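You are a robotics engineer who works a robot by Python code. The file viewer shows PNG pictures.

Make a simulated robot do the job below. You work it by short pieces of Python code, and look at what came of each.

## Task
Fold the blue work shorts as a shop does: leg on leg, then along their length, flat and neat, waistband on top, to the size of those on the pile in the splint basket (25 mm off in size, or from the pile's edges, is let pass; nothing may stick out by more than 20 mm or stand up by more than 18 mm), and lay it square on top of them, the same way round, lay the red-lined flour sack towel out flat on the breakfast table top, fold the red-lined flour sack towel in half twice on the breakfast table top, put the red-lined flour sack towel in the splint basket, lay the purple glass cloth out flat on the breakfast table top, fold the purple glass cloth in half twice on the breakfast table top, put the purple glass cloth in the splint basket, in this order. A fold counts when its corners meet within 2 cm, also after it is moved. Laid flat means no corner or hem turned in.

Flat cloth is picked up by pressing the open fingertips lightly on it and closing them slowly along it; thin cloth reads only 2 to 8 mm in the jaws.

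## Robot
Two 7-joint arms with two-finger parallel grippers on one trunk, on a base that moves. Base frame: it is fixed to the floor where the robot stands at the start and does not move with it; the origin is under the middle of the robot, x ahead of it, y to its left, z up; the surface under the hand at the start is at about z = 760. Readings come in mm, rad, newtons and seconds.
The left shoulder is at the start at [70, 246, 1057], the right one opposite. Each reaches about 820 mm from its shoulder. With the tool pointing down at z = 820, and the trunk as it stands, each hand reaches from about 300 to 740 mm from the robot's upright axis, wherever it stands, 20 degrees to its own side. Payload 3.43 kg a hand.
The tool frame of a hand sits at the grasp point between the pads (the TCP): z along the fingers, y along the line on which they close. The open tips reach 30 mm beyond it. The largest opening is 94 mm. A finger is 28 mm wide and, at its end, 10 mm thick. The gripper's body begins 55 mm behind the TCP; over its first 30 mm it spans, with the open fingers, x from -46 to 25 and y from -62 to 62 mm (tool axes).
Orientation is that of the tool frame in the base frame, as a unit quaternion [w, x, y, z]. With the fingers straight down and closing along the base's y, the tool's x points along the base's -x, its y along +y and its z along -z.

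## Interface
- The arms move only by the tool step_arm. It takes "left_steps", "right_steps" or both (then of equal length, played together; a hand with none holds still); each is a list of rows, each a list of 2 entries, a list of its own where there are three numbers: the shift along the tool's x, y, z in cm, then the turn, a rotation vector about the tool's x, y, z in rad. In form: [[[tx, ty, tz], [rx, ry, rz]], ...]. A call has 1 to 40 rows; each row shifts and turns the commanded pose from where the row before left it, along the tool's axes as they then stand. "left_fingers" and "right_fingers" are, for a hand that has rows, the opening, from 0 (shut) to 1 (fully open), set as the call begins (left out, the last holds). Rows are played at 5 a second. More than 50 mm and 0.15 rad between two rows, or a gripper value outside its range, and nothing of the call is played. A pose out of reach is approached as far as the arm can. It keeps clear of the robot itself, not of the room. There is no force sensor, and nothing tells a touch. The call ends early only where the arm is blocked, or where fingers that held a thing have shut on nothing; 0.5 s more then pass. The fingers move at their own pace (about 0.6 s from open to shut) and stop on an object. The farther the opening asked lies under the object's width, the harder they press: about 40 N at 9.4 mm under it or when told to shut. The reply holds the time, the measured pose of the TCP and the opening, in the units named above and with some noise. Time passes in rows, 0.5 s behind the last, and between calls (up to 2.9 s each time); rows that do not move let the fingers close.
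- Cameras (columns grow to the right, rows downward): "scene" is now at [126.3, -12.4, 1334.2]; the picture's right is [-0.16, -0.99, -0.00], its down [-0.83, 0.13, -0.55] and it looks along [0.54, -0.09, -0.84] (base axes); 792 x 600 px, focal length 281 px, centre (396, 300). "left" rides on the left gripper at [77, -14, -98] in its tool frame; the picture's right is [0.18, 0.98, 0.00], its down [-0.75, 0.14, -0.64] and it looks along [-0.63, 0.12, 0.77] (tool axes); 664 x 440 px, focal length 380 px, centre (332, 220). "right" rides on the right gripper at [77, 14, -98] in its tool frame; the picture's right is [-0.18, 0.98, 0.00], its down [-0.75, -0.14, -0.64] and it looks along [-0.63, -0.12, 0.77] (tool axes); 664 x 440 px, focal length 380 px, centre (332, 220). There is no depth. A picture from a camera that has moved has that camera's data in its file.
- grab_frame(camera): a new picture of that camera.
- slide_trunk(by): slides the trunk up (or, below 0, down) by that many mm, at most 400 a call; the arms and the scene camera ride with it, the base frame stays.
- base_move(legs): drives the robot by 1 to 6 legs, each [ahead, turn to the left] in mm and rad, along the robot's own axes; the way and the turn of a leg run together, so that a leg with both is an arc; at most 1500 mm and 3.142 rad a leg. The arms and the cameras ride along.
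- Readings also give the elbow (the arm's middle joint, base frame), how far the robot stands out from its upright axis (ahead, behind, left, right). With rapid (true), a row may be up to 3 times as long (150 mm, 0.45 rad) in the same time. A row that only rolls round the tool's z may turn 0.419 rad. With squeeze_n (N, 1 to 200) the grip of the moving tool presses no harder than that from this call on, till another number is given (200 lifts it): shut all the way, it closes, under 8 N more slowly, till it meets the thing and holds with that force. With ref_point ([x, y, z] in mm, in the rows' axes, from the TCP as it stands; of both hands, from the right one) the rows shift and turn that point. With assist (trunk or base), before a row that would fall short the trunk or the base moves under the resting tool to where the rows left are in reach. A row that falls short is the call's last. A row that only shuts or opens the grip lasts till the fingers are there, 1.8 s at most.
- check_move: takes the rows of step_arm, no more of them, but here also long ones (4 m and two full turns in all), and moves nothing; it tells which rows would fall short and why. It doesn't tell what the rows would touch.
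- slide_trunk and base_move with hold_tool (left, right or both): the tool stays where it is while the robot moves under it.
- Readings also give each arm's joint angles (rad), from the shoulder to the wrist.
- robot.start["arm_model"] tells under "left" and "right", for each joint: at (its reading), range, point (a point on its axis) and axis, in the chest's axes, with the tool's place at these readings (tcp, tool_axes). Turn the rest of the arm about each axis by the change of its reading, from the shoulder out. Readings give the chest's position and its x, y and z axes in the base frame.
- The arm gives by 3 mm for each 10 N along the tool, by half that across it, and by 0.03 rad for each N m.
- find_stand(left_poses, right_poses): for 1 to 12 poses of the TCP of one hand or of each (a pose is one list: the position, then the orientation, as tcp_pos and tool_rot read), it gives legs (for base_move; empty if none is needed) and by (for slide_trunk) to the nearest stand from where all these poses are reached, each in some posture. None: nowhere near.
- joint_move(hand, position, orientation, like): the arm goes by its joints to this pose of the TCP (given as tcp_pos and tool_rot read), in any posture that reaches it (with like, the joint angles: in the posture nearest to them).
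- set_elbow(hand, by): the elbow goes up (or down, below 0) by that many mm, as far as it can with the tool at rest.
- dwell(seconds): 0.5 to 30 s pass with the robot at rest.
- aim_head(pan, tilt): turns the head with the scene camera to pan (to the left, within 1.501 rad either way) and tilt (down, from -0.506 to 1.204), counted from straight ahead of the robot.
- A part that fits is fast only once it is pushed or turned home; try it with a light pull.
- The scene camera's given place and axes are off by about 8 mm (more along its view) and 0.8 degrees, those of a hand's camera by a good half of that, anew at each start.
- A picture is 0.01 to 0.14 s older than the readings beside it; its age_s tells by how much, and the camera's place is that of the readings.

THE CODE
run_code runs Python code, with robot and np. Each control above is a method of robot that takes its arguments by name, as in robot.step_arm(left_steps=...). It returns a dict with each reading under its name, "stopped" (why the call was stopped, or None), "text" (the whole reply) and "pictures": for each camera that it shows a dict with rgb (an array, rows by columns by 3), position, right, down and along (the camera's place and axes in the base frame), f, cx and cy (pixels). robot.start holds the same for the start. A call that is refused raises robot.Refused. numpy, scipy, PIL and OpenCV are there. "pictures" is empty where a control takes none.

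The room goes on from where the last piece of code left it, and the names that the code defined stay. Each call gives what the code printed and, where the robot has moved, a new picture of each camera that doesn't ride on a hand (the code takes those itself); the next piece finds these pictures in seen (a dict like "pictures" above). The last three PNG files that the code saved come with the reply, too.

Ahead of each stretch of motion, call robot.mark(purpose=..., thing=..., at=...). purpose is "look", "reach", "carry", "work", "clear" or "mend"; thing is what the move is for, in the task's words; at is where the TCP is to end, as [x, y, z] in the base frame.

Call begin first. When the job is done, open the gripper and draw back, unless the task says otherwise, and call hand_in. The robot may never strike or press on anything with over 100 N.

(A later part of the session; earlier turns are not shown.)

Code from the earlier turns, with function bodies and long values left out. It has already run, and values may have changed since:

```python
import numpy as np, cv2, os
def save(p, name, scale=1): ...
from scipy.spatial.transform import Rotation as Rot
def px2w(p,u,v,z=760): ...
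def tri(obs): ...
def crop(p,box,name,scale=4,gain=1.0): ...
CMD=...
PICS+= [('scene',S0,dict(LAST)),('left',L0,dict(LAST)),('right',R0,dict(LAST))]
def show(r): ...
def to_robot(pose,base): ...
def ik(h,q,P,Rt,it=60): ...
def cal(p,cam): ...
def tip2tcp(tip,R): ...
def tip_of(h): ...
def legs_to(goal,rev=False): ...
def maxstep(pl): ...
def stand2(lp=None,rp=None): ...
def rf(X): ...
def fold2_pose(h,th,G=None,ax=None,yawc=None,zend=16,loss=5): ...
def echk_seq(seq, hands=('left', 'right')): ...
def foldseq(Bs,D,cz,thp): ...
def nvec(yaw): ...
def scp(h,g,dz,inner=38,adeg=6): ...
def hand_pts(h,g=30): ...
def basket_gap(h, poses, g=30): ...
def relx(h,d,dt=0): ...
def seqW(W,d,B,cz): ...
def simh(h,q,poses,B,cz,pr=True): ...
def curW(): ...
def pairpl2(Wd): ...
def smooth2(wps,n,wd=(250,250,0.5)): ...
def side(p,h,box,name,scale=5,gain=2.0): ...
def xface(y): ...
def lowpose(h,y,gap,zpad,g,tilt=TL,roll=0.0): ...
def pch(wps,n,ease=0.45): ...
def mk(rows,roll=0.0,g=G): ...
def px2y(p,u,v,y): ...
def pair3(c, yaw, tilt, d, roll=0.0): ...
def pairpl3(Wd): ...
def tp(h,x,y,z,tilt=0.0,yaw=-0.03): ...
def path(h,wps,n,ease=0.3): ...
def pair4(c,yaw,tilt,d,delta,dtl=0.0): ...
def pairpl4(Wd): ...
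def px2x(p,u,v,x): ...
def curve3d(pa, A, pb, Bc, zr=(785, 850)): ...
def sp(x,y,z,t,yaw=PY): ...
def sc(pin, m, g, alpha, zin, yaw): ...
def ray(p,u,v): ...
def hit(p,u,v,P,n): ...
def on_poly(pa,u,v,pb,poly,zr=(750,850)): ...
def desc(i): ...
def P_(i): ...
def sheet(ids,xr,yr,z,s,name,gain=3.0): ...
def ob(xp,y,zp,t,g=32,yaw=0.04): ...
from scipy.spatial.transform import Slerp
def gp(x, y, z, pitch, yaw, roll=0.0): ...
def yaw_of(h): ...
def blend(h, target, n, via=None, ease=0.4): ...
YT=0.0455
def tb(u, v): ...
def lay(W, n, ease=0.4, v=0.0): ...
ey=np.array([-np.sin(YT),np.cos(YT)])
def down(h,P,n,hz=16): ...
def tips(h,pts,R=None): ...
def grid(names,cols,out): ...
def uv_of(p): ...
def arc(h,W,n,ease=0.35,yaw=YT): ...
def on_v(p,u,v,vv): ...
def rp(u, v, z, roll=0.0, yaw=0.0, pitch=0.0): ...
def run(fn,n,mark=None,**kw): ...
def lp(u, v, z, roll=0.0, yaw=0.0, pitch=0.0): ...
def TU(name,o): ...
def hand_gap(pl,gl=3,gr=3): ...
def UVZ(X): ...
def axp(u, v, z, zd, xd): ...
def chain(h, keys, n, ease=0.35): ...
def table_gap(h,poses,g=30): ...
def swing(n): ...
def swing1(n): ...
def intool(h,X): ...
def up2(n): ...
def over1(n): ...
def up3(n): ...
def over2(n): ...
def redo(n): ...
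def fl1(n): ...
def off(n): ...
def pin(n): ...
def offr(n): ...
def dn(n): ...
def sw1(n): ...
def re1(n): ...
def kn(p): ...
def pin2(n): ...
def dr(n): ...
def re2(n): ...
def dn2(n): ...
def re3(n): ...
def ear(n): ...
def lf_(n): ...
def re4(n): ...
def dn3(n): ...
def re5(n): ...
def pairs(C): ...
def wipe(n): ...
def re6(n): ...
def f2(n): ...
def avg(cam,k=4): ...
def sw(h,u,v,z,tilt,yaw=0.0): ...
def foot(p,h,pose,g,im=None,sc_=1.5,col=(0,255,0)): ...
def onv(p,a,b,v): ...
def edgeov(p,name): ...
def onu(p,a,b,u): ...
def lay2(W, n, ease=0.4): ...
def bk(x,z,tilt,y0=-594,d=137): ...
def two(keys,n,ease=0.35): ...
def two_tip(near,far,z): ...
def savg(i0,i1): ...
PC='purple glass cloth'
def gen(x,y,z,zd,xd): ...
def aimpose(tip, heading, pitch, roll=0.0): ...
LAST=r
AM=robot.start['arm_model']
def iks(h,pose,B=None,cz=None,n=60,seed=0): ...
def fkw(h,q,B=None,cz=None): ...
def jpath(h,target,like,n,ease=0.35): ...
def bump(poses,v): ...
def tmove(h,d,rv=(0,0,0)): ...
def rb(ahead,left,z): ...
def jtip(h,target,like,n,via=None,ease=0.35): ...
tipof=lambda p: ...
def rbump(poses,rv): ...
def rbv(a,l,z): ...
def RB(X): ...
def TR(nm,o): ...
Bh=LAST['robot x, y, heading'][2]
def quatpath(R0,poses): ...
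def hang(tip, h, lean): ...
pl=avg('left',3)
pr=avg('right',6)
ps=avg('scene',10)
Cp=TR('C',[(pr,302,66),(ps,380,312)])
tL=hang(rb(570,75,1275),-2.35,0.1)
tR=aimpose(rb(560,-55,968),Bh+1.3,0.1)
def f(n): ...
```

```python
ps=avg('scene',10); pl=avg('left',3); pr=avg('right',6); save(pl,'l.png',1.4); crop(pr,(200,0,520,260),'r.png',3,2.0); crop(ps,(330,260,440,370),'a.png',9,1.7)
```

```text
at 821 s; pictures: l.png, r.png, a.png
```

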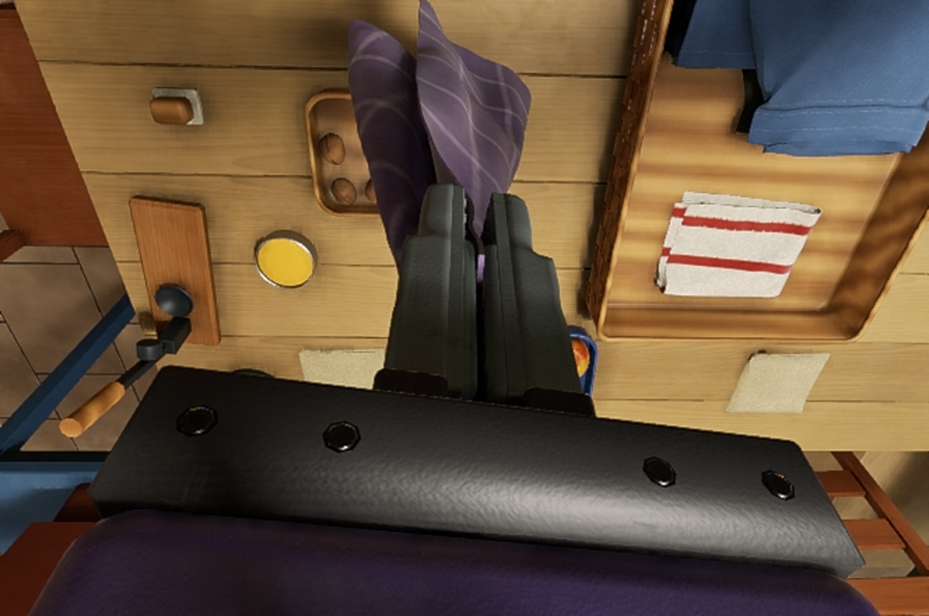

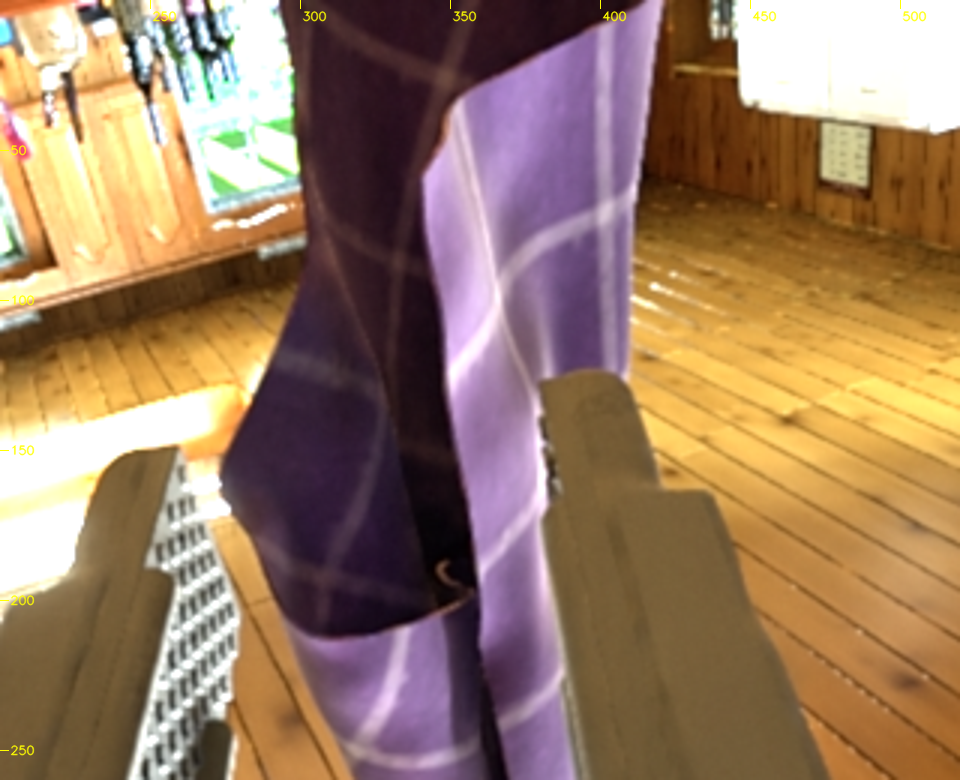

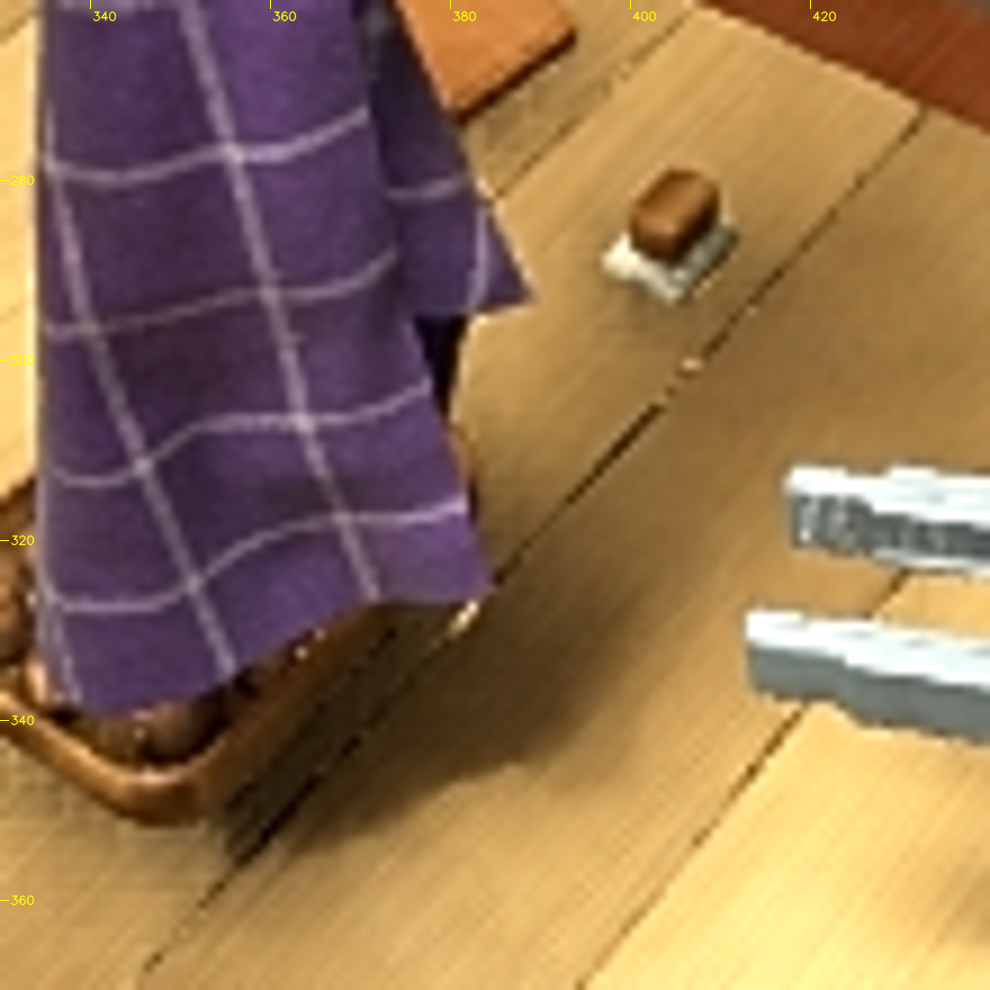

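```python
for nm,o in (('C',[(pr,341,58),(ps,385,326)]),('hem35',[(pr,349.5,128),(ps,381.7,316)]),('hem85',[(pr,359,190),(ps,377.7,302.7)]),('bot35',[(pr,352,34),(ps,371.7,326.8)]),('x',[(pr,366,99),(ps,368.3,317.3)]),('bot85',[(pr,401,8),(ps,355.7,335)])):
    X,res=tri(o); print(nm,RB(X),intool('right',X),np.round(res,1))
```

```text
C [572.  27. 947.] [12.7 10.2 83.9] [1.2 1.2]
hem35 [575.  34. 987.] [-28.1   8.9  87.1] [1.8 1.8]
hem85 [ 579.   41. 1035.] [-76.5   7.6  90.7] [1.3 1.3]
bot35 [574.  63. 942.] [ 14.5  17.9 119.6] [1.5 1.5]
x [573.  69. 983.] [-27.1  20.2 121. ] [0.5 0.5]
bot85 [551. 105. 937.] [ 15.6  51.4 153.9] [1.5 1.5]
at 821 s; pictures: none, as the robot has not moved
```

```python
tg=tmove('right',(-3,13,100.5),(-0.18,0,0))
r=run(lambda n:{'right':blend('right',tg,n)},7,('reach',PC,'right'),rf=0.32)
pr=avg('right',4); ps=avg('scene',6); crop(pr,(220,60,440,280),'r.png',4,2.0); crop(ps,(330,280,440,360),'a.png',9,1.7)
```

```text
7 rows {'right': (17.7, 0.031)}
t 822.9 stopped None base [106.3, -591.7, -0.898] chest z 1253
 left [ 522.9 -991.9 1305.2] err [-0.2 -0.8  0.3] rot err 0.003 w 6.5 j [ 2.15  0.18  1.27  0.87  1.4   2.28 -2.48] elbow [516.0, -672.0, 1404.0]
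 right [  473.5 -1028.7   964.3] err [-1.   0.3  0.4] rot err 0.004 w 29.6 j [ 0.78  0.41  2.08  1.13 -0.38 -1.03 -1.45] elbow [13.0, -1015.0, 1067.0]
at 823 s; pictures: scene, r.png, a.png
```

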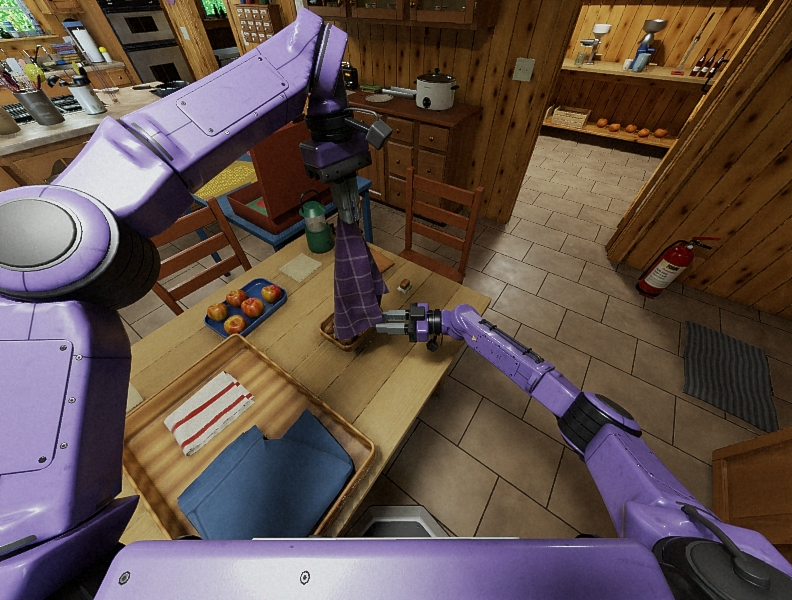

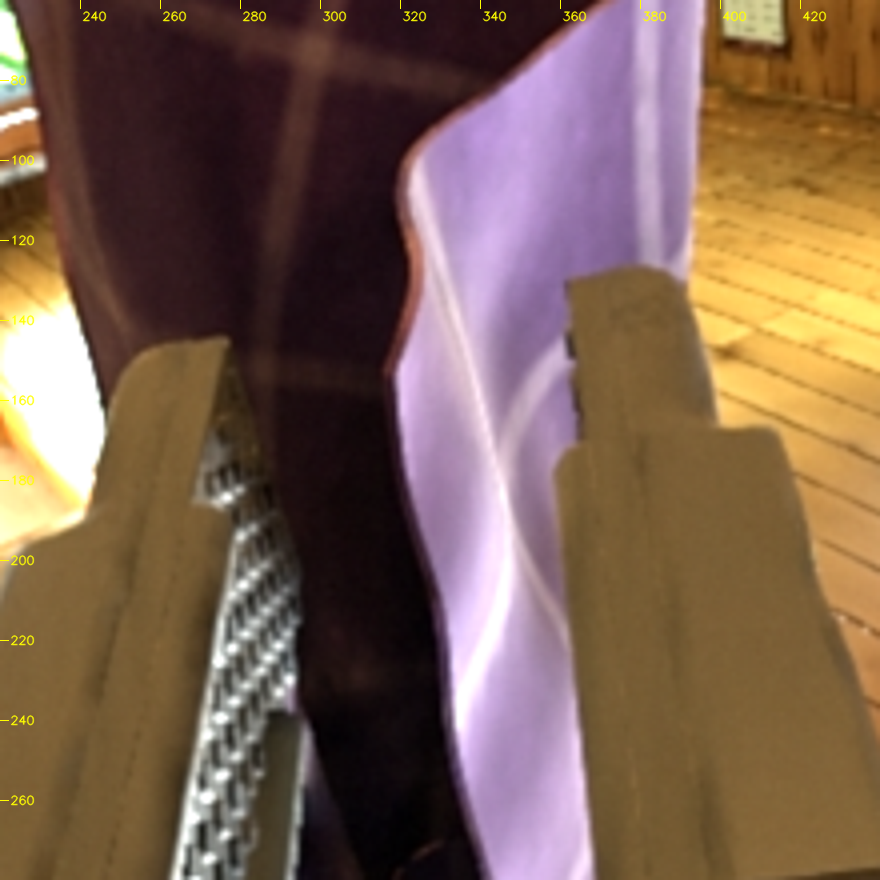

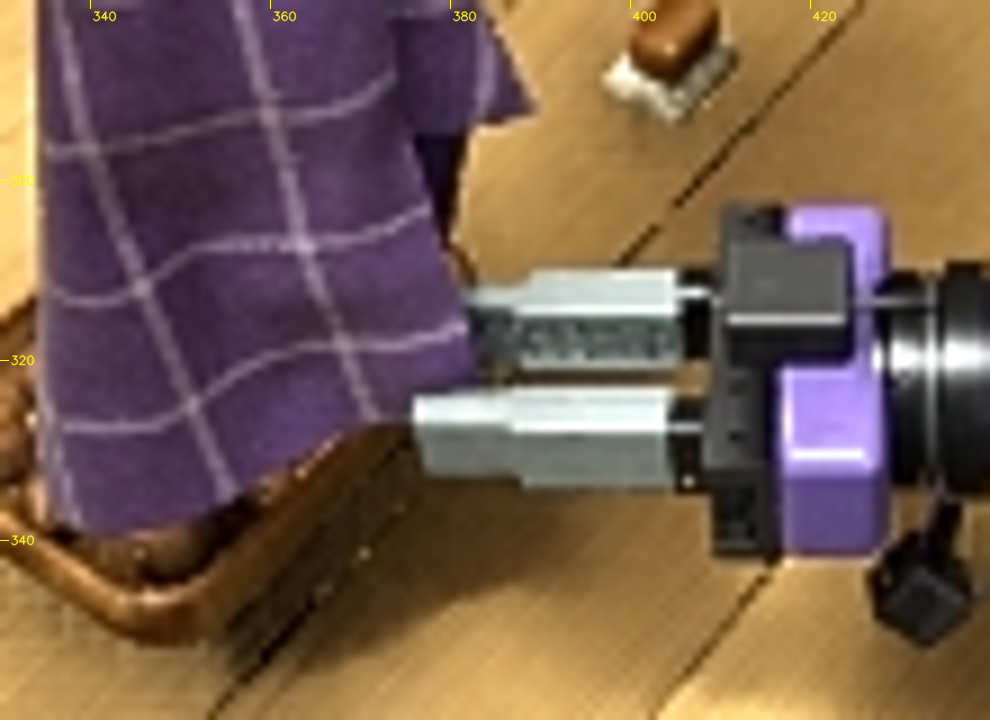

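```python
prs=[q[1] for q in PICS if q[0]=='right']; p0=cal(prs[-5],'right')
for nm,o in (('C',[(p0,341,58),(pr,317.5,153.5)]),('hem35',[(p0,349.5,128),(pr,333,243),(ps,381.7,316)])):
    X,res=tri(o); print(nm,intool('right',X),np.round(res,1))
X,res=tri([(p0,341,58),(pr,317.5,153.5),(ps,385,326)]); c=intool('right',X); print(c)
```

```text
C [ 15.4   0.2 -17.2] [0.9 0.9]
hem35 [-25.5  -1.6 -13.9] [1.8 0.5 2.1]
[ 15.5   0.5 -16.7]
at 823 s; pictures: none, as the robot has not moved
```

```python
tg=tmove('right',(1,0,1))
r=run(lambda n:{'right':chain('right',[(0.3,tg),(1,tg)],n,0)},5,('reach',PC,'right'),rf=0,squeeze_n=25)
pr=avg('right',3); crop(pr,(220,60,440,280),'r.png',4,2.0)
print(RB(tip_of('left')),RB(tip_of('right')),np.linalg.norm(tip_of('left')-tip_of('right')))
```

```text
5 rows {'right': (1.2, 0.0)}
t 824.0 stopped None base [106.3, -591.7, -0.898] chest z 1253
 left [ 522.7 -991.9 1305.2] err [-0.4 -0.8  0.3] rot err 0.003 w 6.5 j [ 2.15  0.18  1.27  0.87  1.4   2.28 -2.48] elbow [516.0, -672.0, 1404.0]
 right [  474.5 -1028.6   963.3] err [-0.7 -0.1  0.5] rot err 0.004 w 2.0 j [ 0.78  0.41  2.08  1.12 -0.38 -1.03 -1.46] elbow [14.0, -1015.0, 1067.0]
[ 570.   75. 1275.] [574.  46. 960.] 316.49639860675506
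at 824 s; pictures: scene, r.png
```

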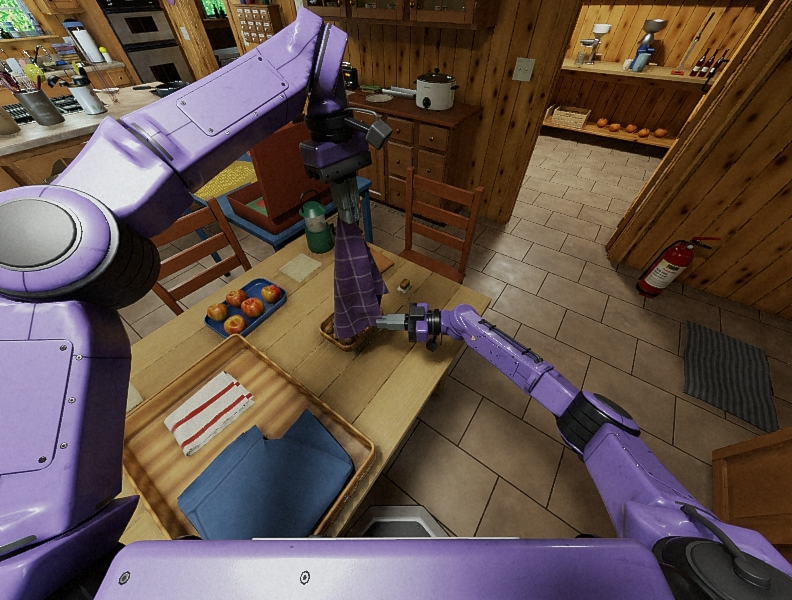

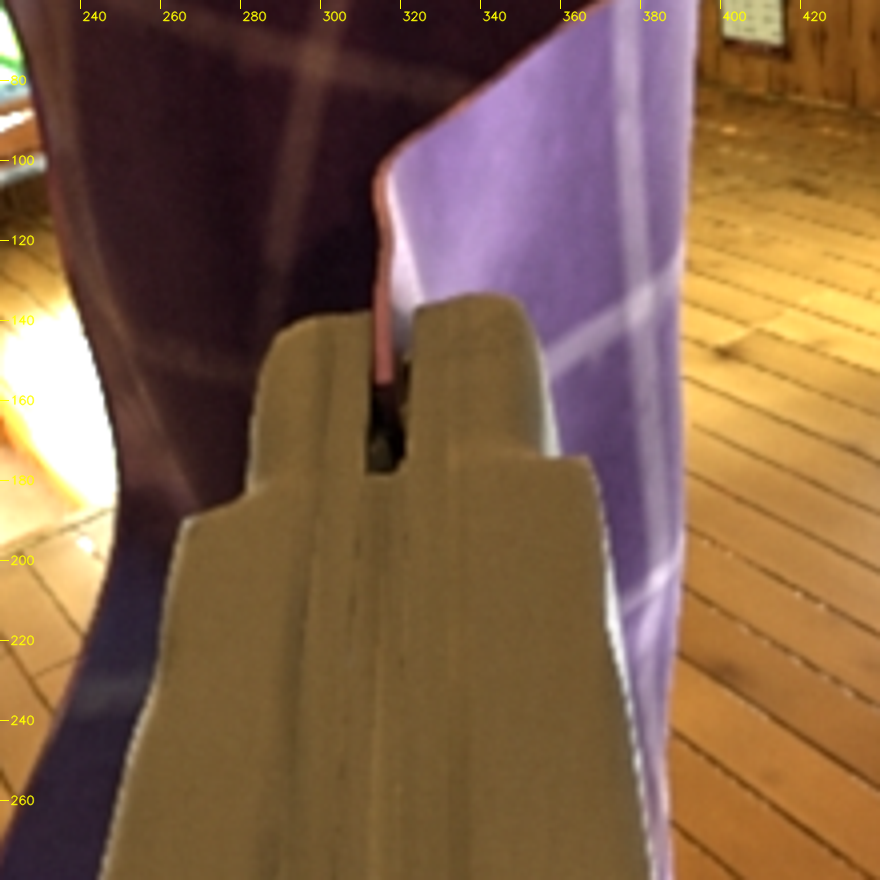

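```python
l0=RB(tip_of('left')); r0=RB(tip_of('right')); c0=(l0+r0)/2; a0=np.arctan2(l0[1]-r0[1],l0[2]-r0[2])
def curtain(n,c1=(530,0,1180),a1=1.52,d1=303):
    s=np.linspace(0,1,n+1)[1:]; s=0.65*s+0.35*(0.5-0.5*np.cos(np.pi*s))
    L_=hang((0,0,0),-1.57,1.25)[1]; R_=tp('right',0,0,0,-0.35,Bh)[1]
    sl=Slerp([0,1],Rot.concatenate([CMD['left'][1],L_])); sr=Slerp([0,1],Rot.concatenate([CMD['right'][1],R_]))
    out={'left':[],'right':[]}
    for t in s:
        c=c0+(np.array(c1)-c0)*t; a=a0+(a1-a0)*t; d=316+(d1-316)*min(1,t*3)-14*np.sin(np.pi*t); e=np.array([(l0[0]-r0[0])/316*(1-t),np.sin(a),np.cos(a)])
        out['left'].append(tip2tcp(rb(*(c+e*d/2)),sl(t))); out['right'].append(tip2tcp(rb(*(c-e*d/2)),sr(t)))
    return out
pl_=curtain(16); print(hand_gap(pl_,7,3).min(),maxstep(pl_))
r=run(curtain,16,('carry',PC,'right'))
```

```text
247.0 {'left': (np.float64(12.0), np.float64(0.102)), 'right': (np.float64(22.4), np.float64(0.112))}
16 rows {'left': (12.0, 0.102), 'right': (22.4, 0.112)}
t 828.3 stopped None base [106.3, -591.7, -0.898] chest z 1253
 left [ 576.8 -894.3 1198.3] err [-0.4 -0.1  1.1] rot err 0.006 w 6.5 j [ 1.38  1.11  1.83  1.63  2.28  1.33 -1.68] elbow [632.0, -458.0, 1232.0]
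 right [  311.6 -1092.4  1201.8] err [-0.2  0.1  1.3] rot err 0.002 w 2.0 j [ 1.94  0.8   1.51  1.89 -0.99 -1.85  0.09] elbow [-59.0, -1077.0, 1332.0]
at 829 s; pictures: scene
```

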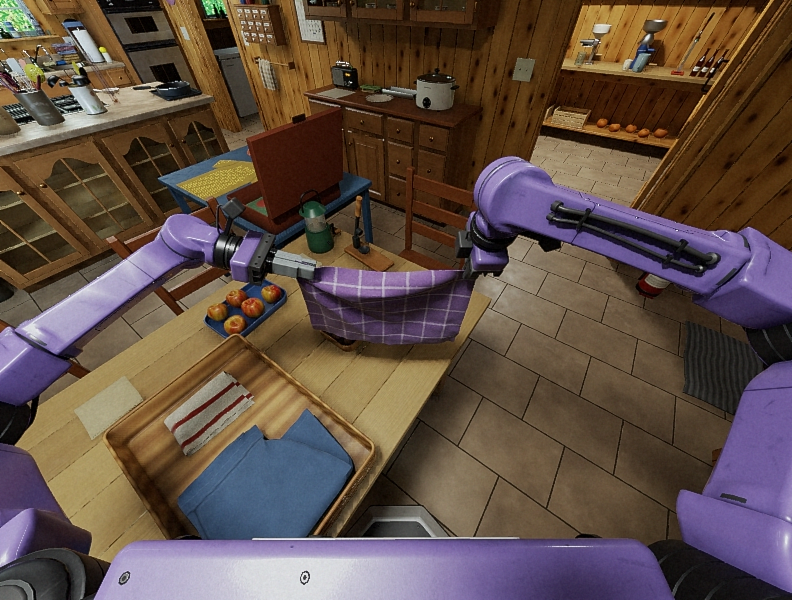

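```python
ps=avg('scene',6); pl=avg('left',3); pr=avg('right',3); save(pl,'l.png',1.3); save(pr,'r.png',1.3); crop(ps,(280,200,520,370),'a.png',5,1.3)
```

```text
at 831 s; pictures: l.png, r.png, a.png
```

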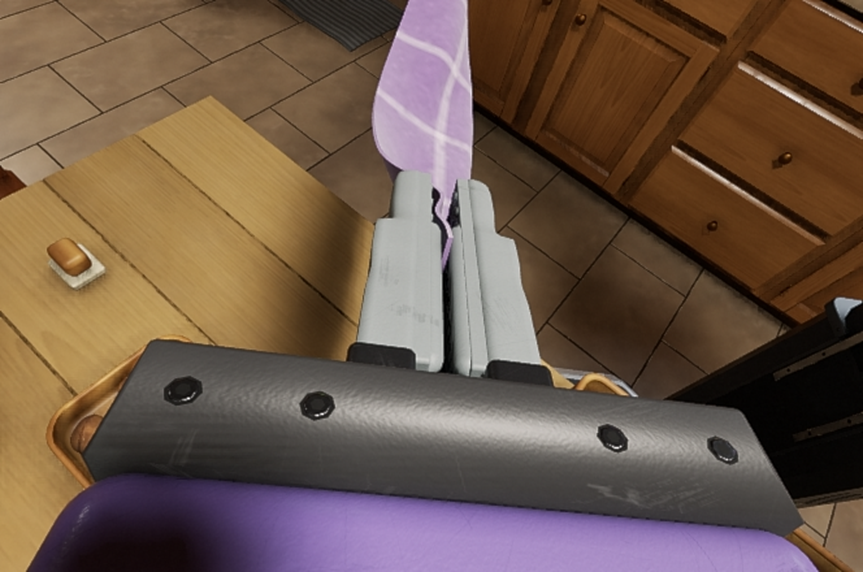

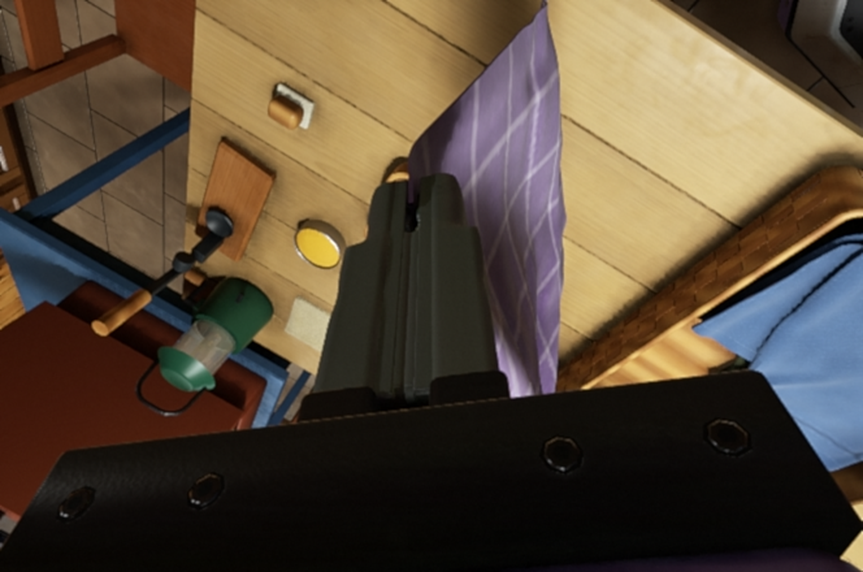

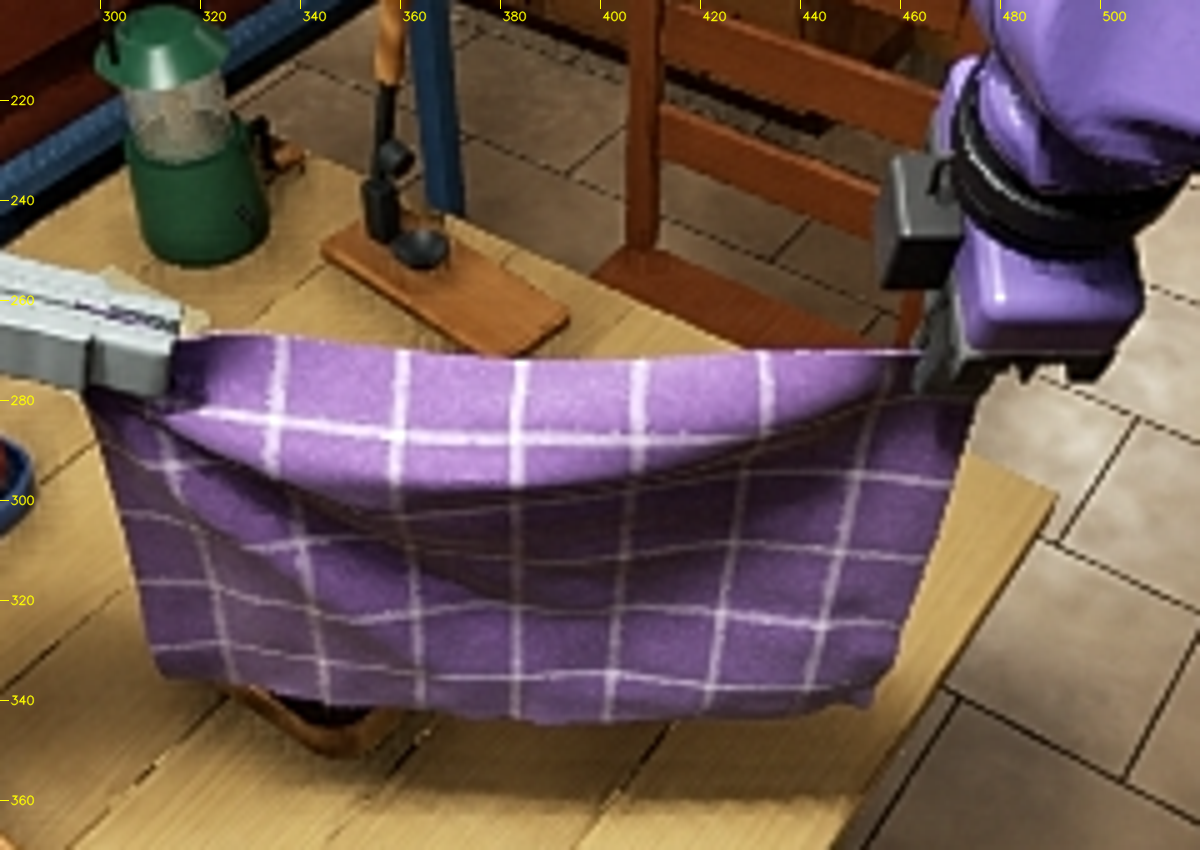

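```python
show(LAST)
S=avg('scene',4); save(S,'s.png') if 'save' in globals() else None
```

```text
t 828.3 stopped None base [106.3, -591.7, -0.898] chest z 1253
 left [ 576.8 -894.3 1198.3] err [-0.4 -0.1  1.1] rot err 0.006 w 6.5 j [ 1.38  1.11  1.83  1.63  2.28  1.33 -1.68] elbow [632.0, -458.0, 1232.0]
 right [  311.6 -1092.4  1201.8] err [-0.2  0.1  1.3] rot err 0.002 w 2.0 j [ 1.94  0.8   1.51  1.89 -0.99 -1.85  0.09] elbow [-59.0, -1077.0, 1332.0]
at 831 s; pictures: s.png
```

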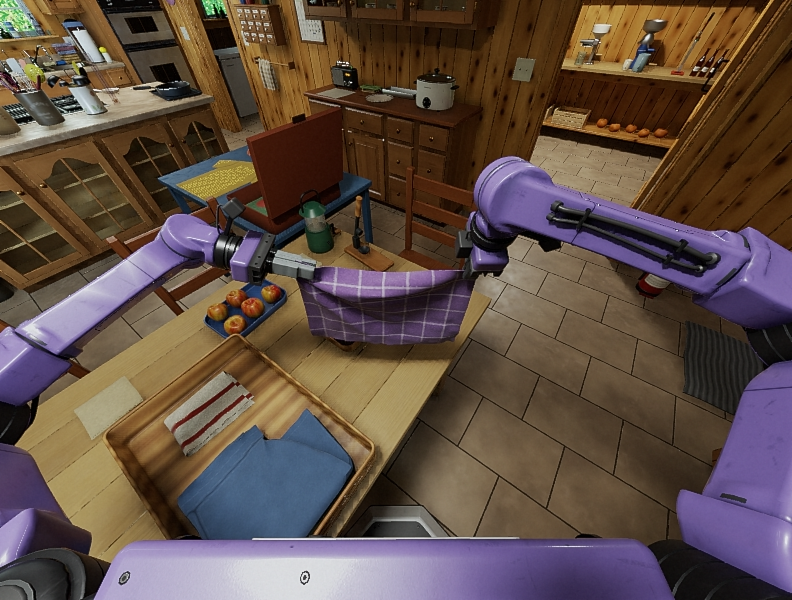

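```python
for q in [(74,411),(124,376),(143,398),(93,440)]:
    X=px2w(S,*q,761); print(np.round(X),np.round(uv_of(X)))
Lp=avg('left',3); Rp=avg('right',3)
save(Lp,'l.png'); save(Rp,'r.png')
print({k:v for k,v in LAST.items() if k not in('pictures','text')})
print(AM['left'])
```

```text
[1078. -350.  761.] [ 792. -286.]
[1086. -479.  761.] [ 794. -415.]
[ 965. -487.  761.] [ 672. -418.]
[ 946. -358.  761.] [ 659. -288.]
{'stopped': None, 'time': 828.3, 'left_tcp_pos': [576.8, -894.3, 1198.3], 'left_tool_rot': [-0.55, -0.269, 0.767, -0.192], 'left_gripper_width': 6.5, 'left_joint angles': [1.382, 1.11, 1.826, 1.627, 2.278, 1.332, -1.676], 'left_elbow': [632.0, -458.0, 1232.0], 'right_tcp_pos': [311.6, -1092.4, 1201.8], 'right_tool_rot': [0.058, -0.326, 0.929, -0.165], 'right_gripper_width': 2.0, 'right_joint angles': [1.941, 0.803, 1.513, 1.887, -0.986, -1.847, 0.093], 'right_elbow': [-59.0, -1077.0, 1332.0], "left joints allow a turn about the tool's z of": [1.396, -4.887], "right joints allow a turn about the tool's z of": [4.363, -3.665], 'trunk travel left (down, up)': [-833.0, 7.0], 'robot x, y, heading': [106.3, -591.7, -0.898], 'stands out': [580.0, 270.0, 560.0, 500.0], 'chest position': [107.7, -590.1, 1253.0], 'chest axes': [[0.6218, -0.7832, -0.0002], [0.7832, 0.6218, 0.0001], [0.0001, -0.0002, 1.0]], 'head pan, tilt': [0.002, 0.852]}
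{'at': [2.34223, 0.02251, 1.38789, 1.27636, 1.6633, 2.04308, -2.607], 'range': [[-1.15192, 2.96706], [-0.40143, 2.56563], [-2.56563, 2.56563], [0.03491, 2.51327], [-2.86234, 2.86234], [-2.86234, 2.86234], [-3.00197, 3.00197]], 'point': [[69.8, 177.2, 0.1], [69.8, 246.4, 0.1], [132.1, 248.3, 60.6], [281.5, 223.7, 198.5], [337.5, 132.9, 229.1], [415.9, -79.6, 250.1], [416.0, -79.7, 195.1]], 'axis': [[0.0, -1.0, 0.0001], [-0.6973, 0.0001, 0.7168], [-0.7166, -0.0225, -0.6971], [0.6827, 0.1817, -0.7077], [-0.3444, 0.9343, -0.0923], [0.438, 0.7463, 0.5011], [-0.0028, 0.0004, 1.0]], 'slides': [False, False, False, False, False, False, False], 'tcp': [416.4, -79.7, 60.1], 'tool_axes': [[-1.0, -0.0023, -0.0028], [-0.0023, 1.0, -0.0004], [0.0028, -0.0004, -1.0]]}
at 831 s; pictures: l.png, r.png
```

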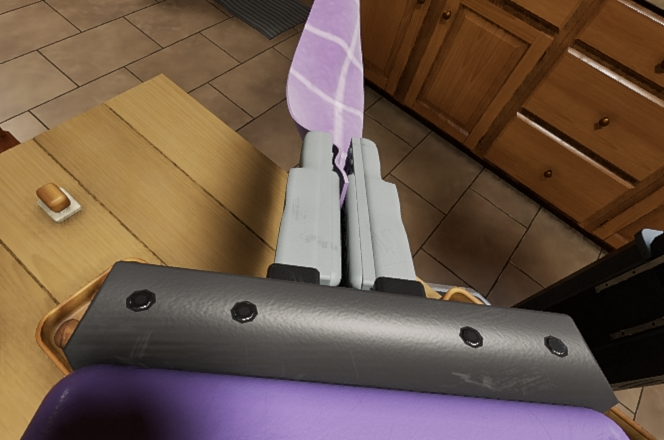

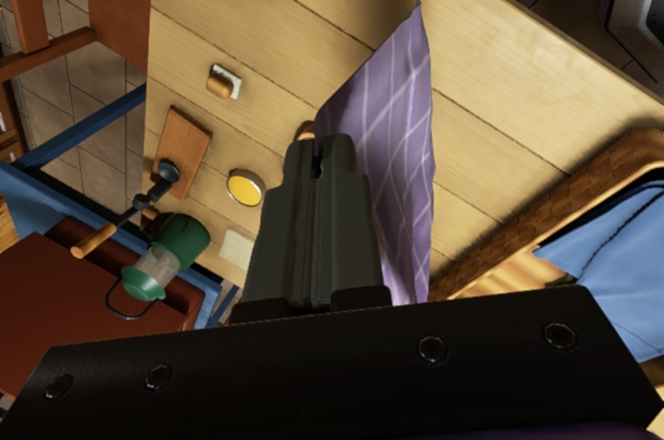

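```python
def stand(ub,v=50): return [*tb(ub,v),YT]
def vp(h,u,v,z,tilt,vy=0.0):
    # like sw, but the tool is turned inward by vy in the plane of the held cloth (about the closing axis)
    P,R=sw(h,u,v,z,tilt); ny=R.apply([0,1,0]); best=None
    for s in (1,-1):
        R2=Rot.from_rotvec(s*vy*ny)*R; c=R2.apply([0,0,1])[:2]@ey*(-1 if h=='left' else 1)
        if best is None or c>best[0]: best=(c,R2)
    return tip2tcp((*tb(u,v),z),best[1])
for ub in (-520,-480,-440,-400,-360):
    for cz in (1100,1150,1200):
        s=''
        for vy in (0,0.35,0.7):
            o=iks('right',vp('right',-45,50-155,761,-1.46,vy),stand(ub),cz,n=25)
            s+=' | vy %.2f best margin %s'%(vy,round(max([x[2] for x in o]),2) if o else None)
        print(ub,cz,s)
```

```text
-520 1100  | vy 0.00 best margin 0.46 | vy 0.35 best margin 0.45 | vy 0.70 best margin 0.57
-520 1150  | vy 0.00 best margin 0.41 | vy 0.35 best margin 0.56 | vy 0.70 best margin 0.75
-520 1200  | vy 0.00 best margin 0.36 | vy 0.35 best margin 0.62 | vy 0.70 best margin 0.95
-480 1100  | vy 0.00 best margin 0.21 | vy 0.35 best margin 0.38 | vy 0.70 best margin 0.48
-480 1150  | vy 0.00 best margin 0.28 | vy 0.35 best margin 0.56 | vy 0.70 best margin 0.66
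-480 1200  | vy 0.00 best margin 0.35 | vy 0.35 best margin 0.63 | vy 0.70 best margin 0.86
-440 1100  | vy 0.00 best margin 0.34 | vy 0.35 best margin 0.31 | vy 0.70 best margin 0.4
-440 1150  | vy 0.00 best margin 0.32 | vy 0.35 best margin 0.5 | vy 0.70 best margin 0.58
-440 1200  | vy 0.00 best margin 0.38 | vy 0.35 best margin 0.65 | vy 0.70 best margin 0.79
-400 1100  | vy 0.00 best margin 0.3 | vy 0.35 best margin 0.27 | vy 0.70 best margin 0.34
-400 1150  | vy 0.00 best margin 0.37 | vy 0.35 best margin 0.46 | vy 0.70 best margin 0.53
-400 1200  | vy 0.00 best margin 0.41 | vy 0.35 best margin 0.66 | vy 0.70 best margin 0.73
-360 1100  | vy 0.00 best margin 0.28 | vy 0.35 best margin 0.24 | vy 0.70 best margin 0.3
-360 1150  | vy 0.00 best margin 0.41 | vy 0.35 best margin 0.43 | vy 0.70 best margin 0.48
-360 1200  | vy 0.00 best margin 0.45 | vy 0.35 best margin 0.64 | vy 0.70 best margin 0.69
at 831 s; pictures: none, as the robot has not moved
```

```python
crop(S,(280,240,510,370),'c.png',5,1.3)
```

```text
at 831 s; pictures: c.png
```

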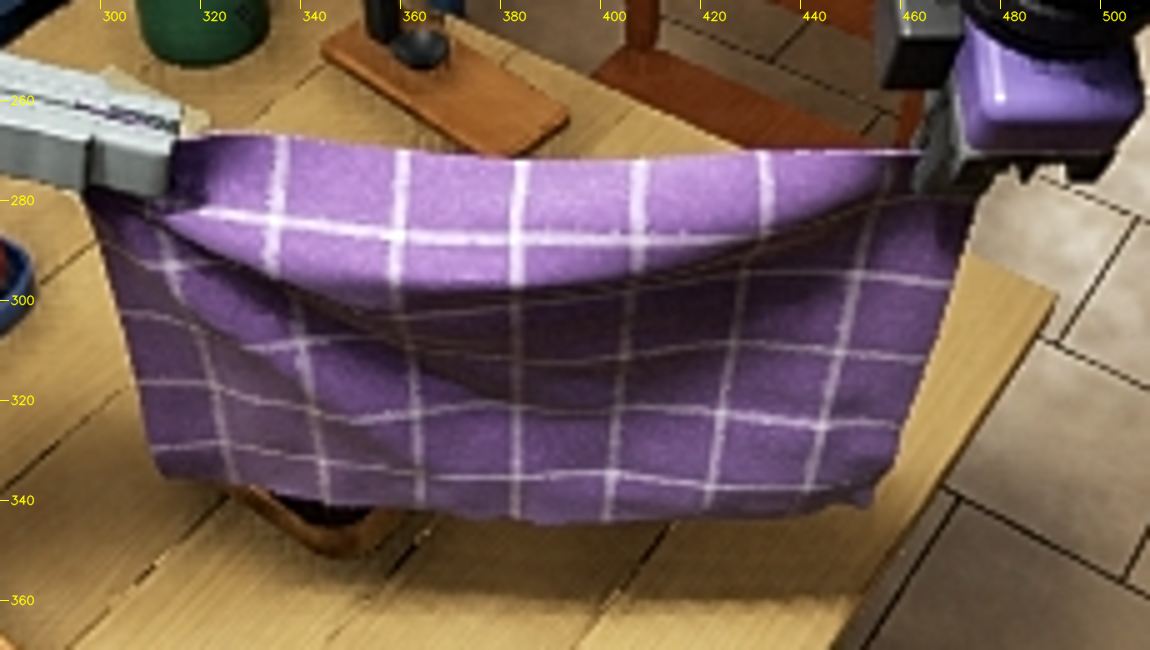

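```python
def arcs(B,legs,n=12):
    x,y,h=B; out=[]
    for d,t in legs:
        for k in range(n):
            x+=d/n*np.cos(h+t/n/2); y+=d/n*np.sin(h+t/n/2); h+=t/n; out.append((x,y,h))
    return np.array(out)
from scipy.optimize import fsolve
G=stand(-370); B0=LAST['robot x, y, heading']; print(G)
for t1 in (-0.45,-0.55,-0.65,-0.75):
    t2=G[2]-B0[2]-t1
    d=fsolve(lambda d:arcs(B0,[[d[0],t1],[d[1],t2]])[-1,:2]-G[:2],[-400,-100]); print(t1,np.round(d),t2)
print(legs_to(G,True))
def lh(u,v,z,roll,down,yaw=0.0):
    # left hand along the held hem. roll 0: cloth hangs down, camera up; roll 1.57: cloth leaves toward +u, camera toward the robot; down: tool dips below level; yaw>0: points ahead
    zd=np.array([np.sin(yaw)*np.cos(down),-np.cos(yaw)*np.cos(down),-np.sin(down)])
    up=np.array([0,0,1.]); up=up-zd*(up@zd); up/=np.linalg.norm(up); side=np.cross(up,zd); side*=-np.sign(side[0])
    return axp(u,v,z,zd,up*np.cos(roll)+side*np.sin(roll))
print(np.round(uv_of(tip_of('left'))))
K=[(0.0,250,1010,0.0,0.32,-0.35),(0.2,238,965,0.25,0.36,-0.42),(0.5,170,885,0.75,0.48,-0.55),(0.8,80,810,1.25,0.6,-0.68),(1,25,777,1.45,0.66,-0.75)]
seq=[({'left':lh(k[1],205,k[2],k[3],k[4]),'right':sw('right',k[1],-105,k[2],k[5])},G,1150) for k in K]
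print(echk_seq(seq))
for s in seq:
    print(table_gap('left',[s[0]['left']],7),table_gap('right',[s[0]['right']],3))
    for h in ('left','right'):
        o=iks(h,s[0][h],G,1150,n=25); print('  ',h,[(np.round(x[0],2).tolist(),round(x[2],2)) for x in o[:2]])
```

```text
[np.float64(-97.64128493173118), np.float64(-66.88093914637777), 0.0455]
-0.45 [-652.  104.] 1.3935
-0.55 [-600.   37.] 1.4935
-0.65 [-547.  -32.] 1.5935000000000001
-0.75 [-493. -102.] 1.6935
[[0.0, -0.30216163278915076], [-563.0515911840439, 0.0], [0.0, 1.245661632789151]]
[ 243. -824.]
left hand would fall short: row 5 (row 5: joint 7 at its end (1 is at the shoulder); short by 41.0 mm and 0.14 rad; another posture of the arm reaches the last pose; with assist the robot looks for a place from which the rows are in reach)
233.1 246.7
   left [([1.28, 0.77, 1.86, 1.07, 2.14, 1.55, -1.96], np.float64(0.7)), ([0.99, 0.61, 2.48, 1.07, 1.56, 1.78, -1.88], np.float64(0.08))]
   right [([1.91, 0.63, 1.31, 1.55, -1.12, -1.55, -0.19], np.float64(0.96)), ([1.48, 0.62, 1.88, 1.55, -1.29, -1.95, -0.07], np.float64(0.69))]
178.9 201.1
   left [([1.22, 0.79, 1.83, 1.12, 2.14, 1.49, -2.24], np.float64(0.72)), ([0.92, 0.65, 2.44, 1.12, 1.59, 1.71, -2.16], np.float64(0.13))]
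   right [([1.81, 0.7, 1.32, 1.7, -1.35, -1.46, -0.1], np.float64(0.81)), ([1.35, 0.69, 1.89, 1.7, -1.48, -1.84, -0.05], np.float64(0.68))]
96.9 120.0
   left [([1.15, 0.98, 1.69, 1.44, 2.19, 1.22, -2.68], np.float64(0.32)), ([0.63, 0.79, 2.49, 1.44, 1.55, 1.54, -2.57], np.float64(0.07))]
   right [([1.73, 0.83, 1.17, 2.06, -1.81, -1.33, 0.22], np.float64(0.46)), ([0.89, 0.81, 2.07, 2.06, -1.91, -1.8, 0.06], np.float64(0.46))]
37.3 44.0
   left [([0.29, 0.95, 2.55, 1.75, 1.52, 1.32, -2.98], np.float64(0.02)), ([2.04, 0.29, -0.05, 1.75, 1.41, -1.16, -0.6], np.float64(0.69))]
   right [([1.66, 0.83, 0.88, 2.31, -2.32, -1.41, 0.72], np.float64(0.2)), ([2.24, -0.02, 0.31, 2.31, 0.19, 0.93, -2.12], np.float64(0.2))]
6.6 10.5
   left [([2.01, 0.54, 0.08, 1.91, 1.1, -0.8, -0.95], np.float64(0.61)), ([1.8, 1.02, 0.53, 1.91, 0.05, -0.59, -0.29], np.float64(0.61))]
   right [([1.61, 0.71, 0.68, 2.38, -2.51, -1.6, 1.08], np.float64(0.13)), ([2.09, -0.24, 0.28, 2.38, 0.02, 1.27, -1.94], np.float64(0.13))]
at 831 s; pictures: scene
```

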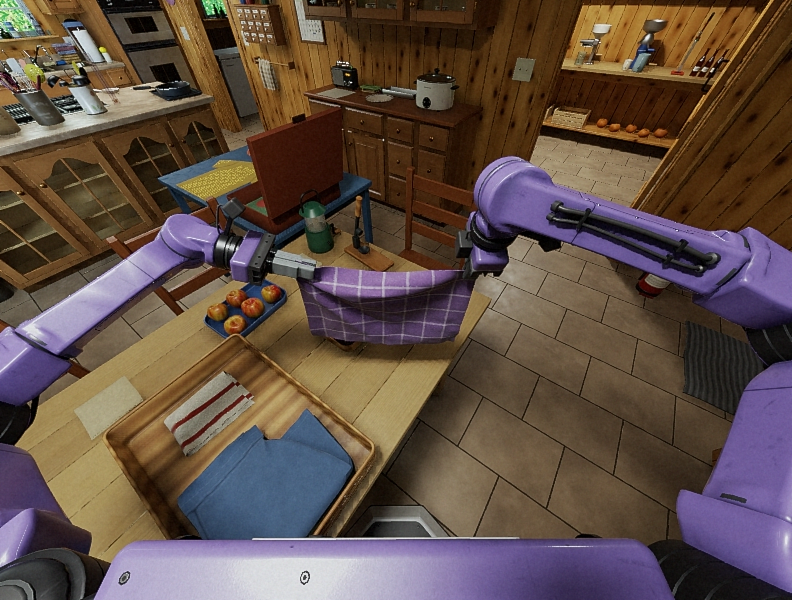

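```python
def track(h,poses,B,cz,q0):
    q=np.array(q0,float); out=[]
    for P in poses:
        p,R=to_robot(P,B); q,ep,er=ik(h,q,p-[0,0,cz],R.as_matrix(),it=100); out.append((q.copy(),ep,er))
    return out
def laykeys(roll,down,yaw,tilt=-0.75,n=14,u0=250,u1=25):
    W=pch([(0,u0,1010,0,0.32,0,-0.35),(0.2,u0-12,965,0.17*roll,0.36,0.2*yaw,-0.42),(0.5,170,885,0.52*roll,0.32+0.45*(down-0.32),0.5*yaw,-0.55),(0.8,80,810,0.86*roll,0.32+0.82*(down-0.32),0.8*yaw,tilt+0.07),(1,u1,777,roll,down,yaw,tilt)],n,0)
    return {'left':[lh(w[0],205,w[1],w[2],w[3],w[4]) for w in W],'right':[sw('right',w[0],-105,w[1],w[5]) for w in W]}
for ub in (-370,-400):
  for cz in (1080,1150):
    for roll,down,yaw in ((0.9,0.65,0),(1.1,0.65,0),(1.1,0.65,0.4),(0.9,0.65,0.4),(1.1,0.65,-0.3)):
        pl=laykeys(roll,down,yaw); Bq=stand(ub)
        t=track('left',pl['left'],Bq,cz,[1.28,0.77,1.86,1.07,2.14,1.55,-1.96]); t2=track('right',pl['right'],Bq,cz,[1.91,0.63,1.31,1.55,-1.12,-1.55,-0.19])
        print(ub,cz,roll,down,yaw,np.round(t[-1][0],2),round(t[-1][1],1),'gap',table_gap('left',pl['left'][-1:],20),'| R',np.round(t2[-1][0],2))
```

```text
-370 1080 0.9 0.65 0 [ 0.89  1.35  1.78  2.05  1.95  0.92 -2.52] 0.0 gap -1.2 | R [ 1.61  0.93  0.9   2.49 -2.35 -1.68  0.86]
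-370 1080 1.1 0.65 0 [ 0.87  1.35  1.8   2.05  1.94  0.92 -2.72] 0.0 gap -0.8 | R [ 1.61  0.93  0.9   2.49 -2.35 -1.68  0.86]
-370 1080 1.1 0.65 0.4 [ 0.83  1.49  1.73  2.28  1.73  0.42 -2.06] 0.0 gap -0.8 | R [ 1.61  0.93  0.9   2.49 -2.35 -1.68  0.86]
-370 1080 0.9 0.65 0.4 [ 0.85  1.49  1.71  2.28  1.73  0.42 -1.87] 0.0 gap -1.2 | R [ 1.61  0.93  0.9   2.49 -2.35 -1.68  0.86]
-370 1080 1.1 0.65 -0.3 [ 0.85  1.18  1.92  1.87  1.81  1.33 -2.98] 0.0 gap -0.8 | R [ 1.61  0.93  0.9   2.49 -2.35 -1.68  0.86]
-370 1150 0.9 0.65 0 [ 0.76  1.24  1.77  1.9   1.97  0.85 -2.65] 0.0 gap -1.2 | R [ 1.4   0.86  0.88  2.38 -2.57 -1.63  0.9 ]
-370 1150 1.1 0.65 0 [ 0.74  1.24  1.8   1.9   1.96  0.86 -2.85] 0.0 gap -0.8 | R [ 1.4   0.86  0.88  2.38 -2.57 -1.63  0.9 ]
-370 1150 1.1 0.65 0.4 [ 0.68  1.36  1.72  2.12  1.83  0.32 -2.25] 0.0 gap -0.8 | R [ 1.4   0.86  0.88  2.38 -2.57 -1.63  0.9 ]
-370 1150 0.9 0.65 0.4 [ 0.7   1.37  1.7   2.12  1.84  0.32 -2.06] 0.0 gap -1.2 | R [ 1.4   0.86  0.88  2.38 -2.57 -1.63  0.9 ]
-370 1150 1.1 0.65 -0.3 [ 0.49  1.02  2.22  1.72  1.58  1.41 -2.98] 0.0 gap -0.8 | R [ 1.4   0.86  0.88  2.38 -2.57 -1.63  0.9 ]
-400 1080 0.9 0.65 0 [ 0.92  1.27  1.8   1.94  1.94  0.98 -2.54] 0.0 gap -1.2 | R [ 1.63  0.92  0.94  2.47 -2.33 -1.59  0.77]
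-400 1080 1.1 0.65 0 [ 0.91  1.27  1.81  1.94  1.93  0.98 -2.73] 0.0 gap -0.8 | R [ 1.63  0.92  0.94  2.47 -2.33 -1.59  0.77]
-400 1080 1.1 0.65 0.4 [ 0.86  1.42  1.75  2.19  1.75  0.48 -2.09] 0.0 gap -0.8 | R [ 1.63  0.92  0.94  2.47 -2.33 -1.59  0.77]
-400 1080 0.9 0.65 0.4 [ 0.88  1.42  1.73  2.19  1.75  0.48 -1.89] 0.0 gap -1.2 | R [ 1.63  0.92  0.94  2.47 -2.33 -1.59  0.77]
-400 1080 1.1 0.65 -0.3 [ 0.77  1.07  2.07  1.75  1.7   1.45 -2.98] 0.0 gap -0.8 | R [ 1.63  0.92  0.94  2.47 -2.33 -1.59  0.77]
-400 1150 0.9 0.65 0 [ 0.8   1.16  1.79  1.8   1.96  0.92 -2.67] 0.0 gap -1.2 | R [ 1.42  0.85  0.93  2.31 -2.55 -1.54  0.82]
-400 1150 1.1 0.65 0 [ 0.78  1.16  1.81  1.8   1.95  0.92 -2.86] 0.0 gap -0.8 | R [ 1.42  0.85  0.93  2.31 -2.55 -1.54  0.82]
-400 1150 1.1 0.65 0.4 [ 0.71  1.3   1.75  2.03  1.84  0.39 -2.27] 0.0 gap -0.8 | R [ 1.42  0.85  0.93  2.31 -2.55 -1.54  0.82]
-400 1150 0.9 0.65 0.4 [ 0.73  1.3   1.73  2.03  1.85  0.38 -2.08] 0.0 gap -1.2 | R [ 1.42  0.85  0.93  2.31 -2.55 -1.54  0.82]
-400 1150 1.1 0.65 -0.3 [ 0.58  0.95  2.17  1.6   1.57  1.47 -2.98] 0.1 gap -0.8 | R [ 1.42  0.85  0.93  2.31 -2.55 -1.54  0.82]
at 831 s; pictures: none, as the robot has not moved
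```

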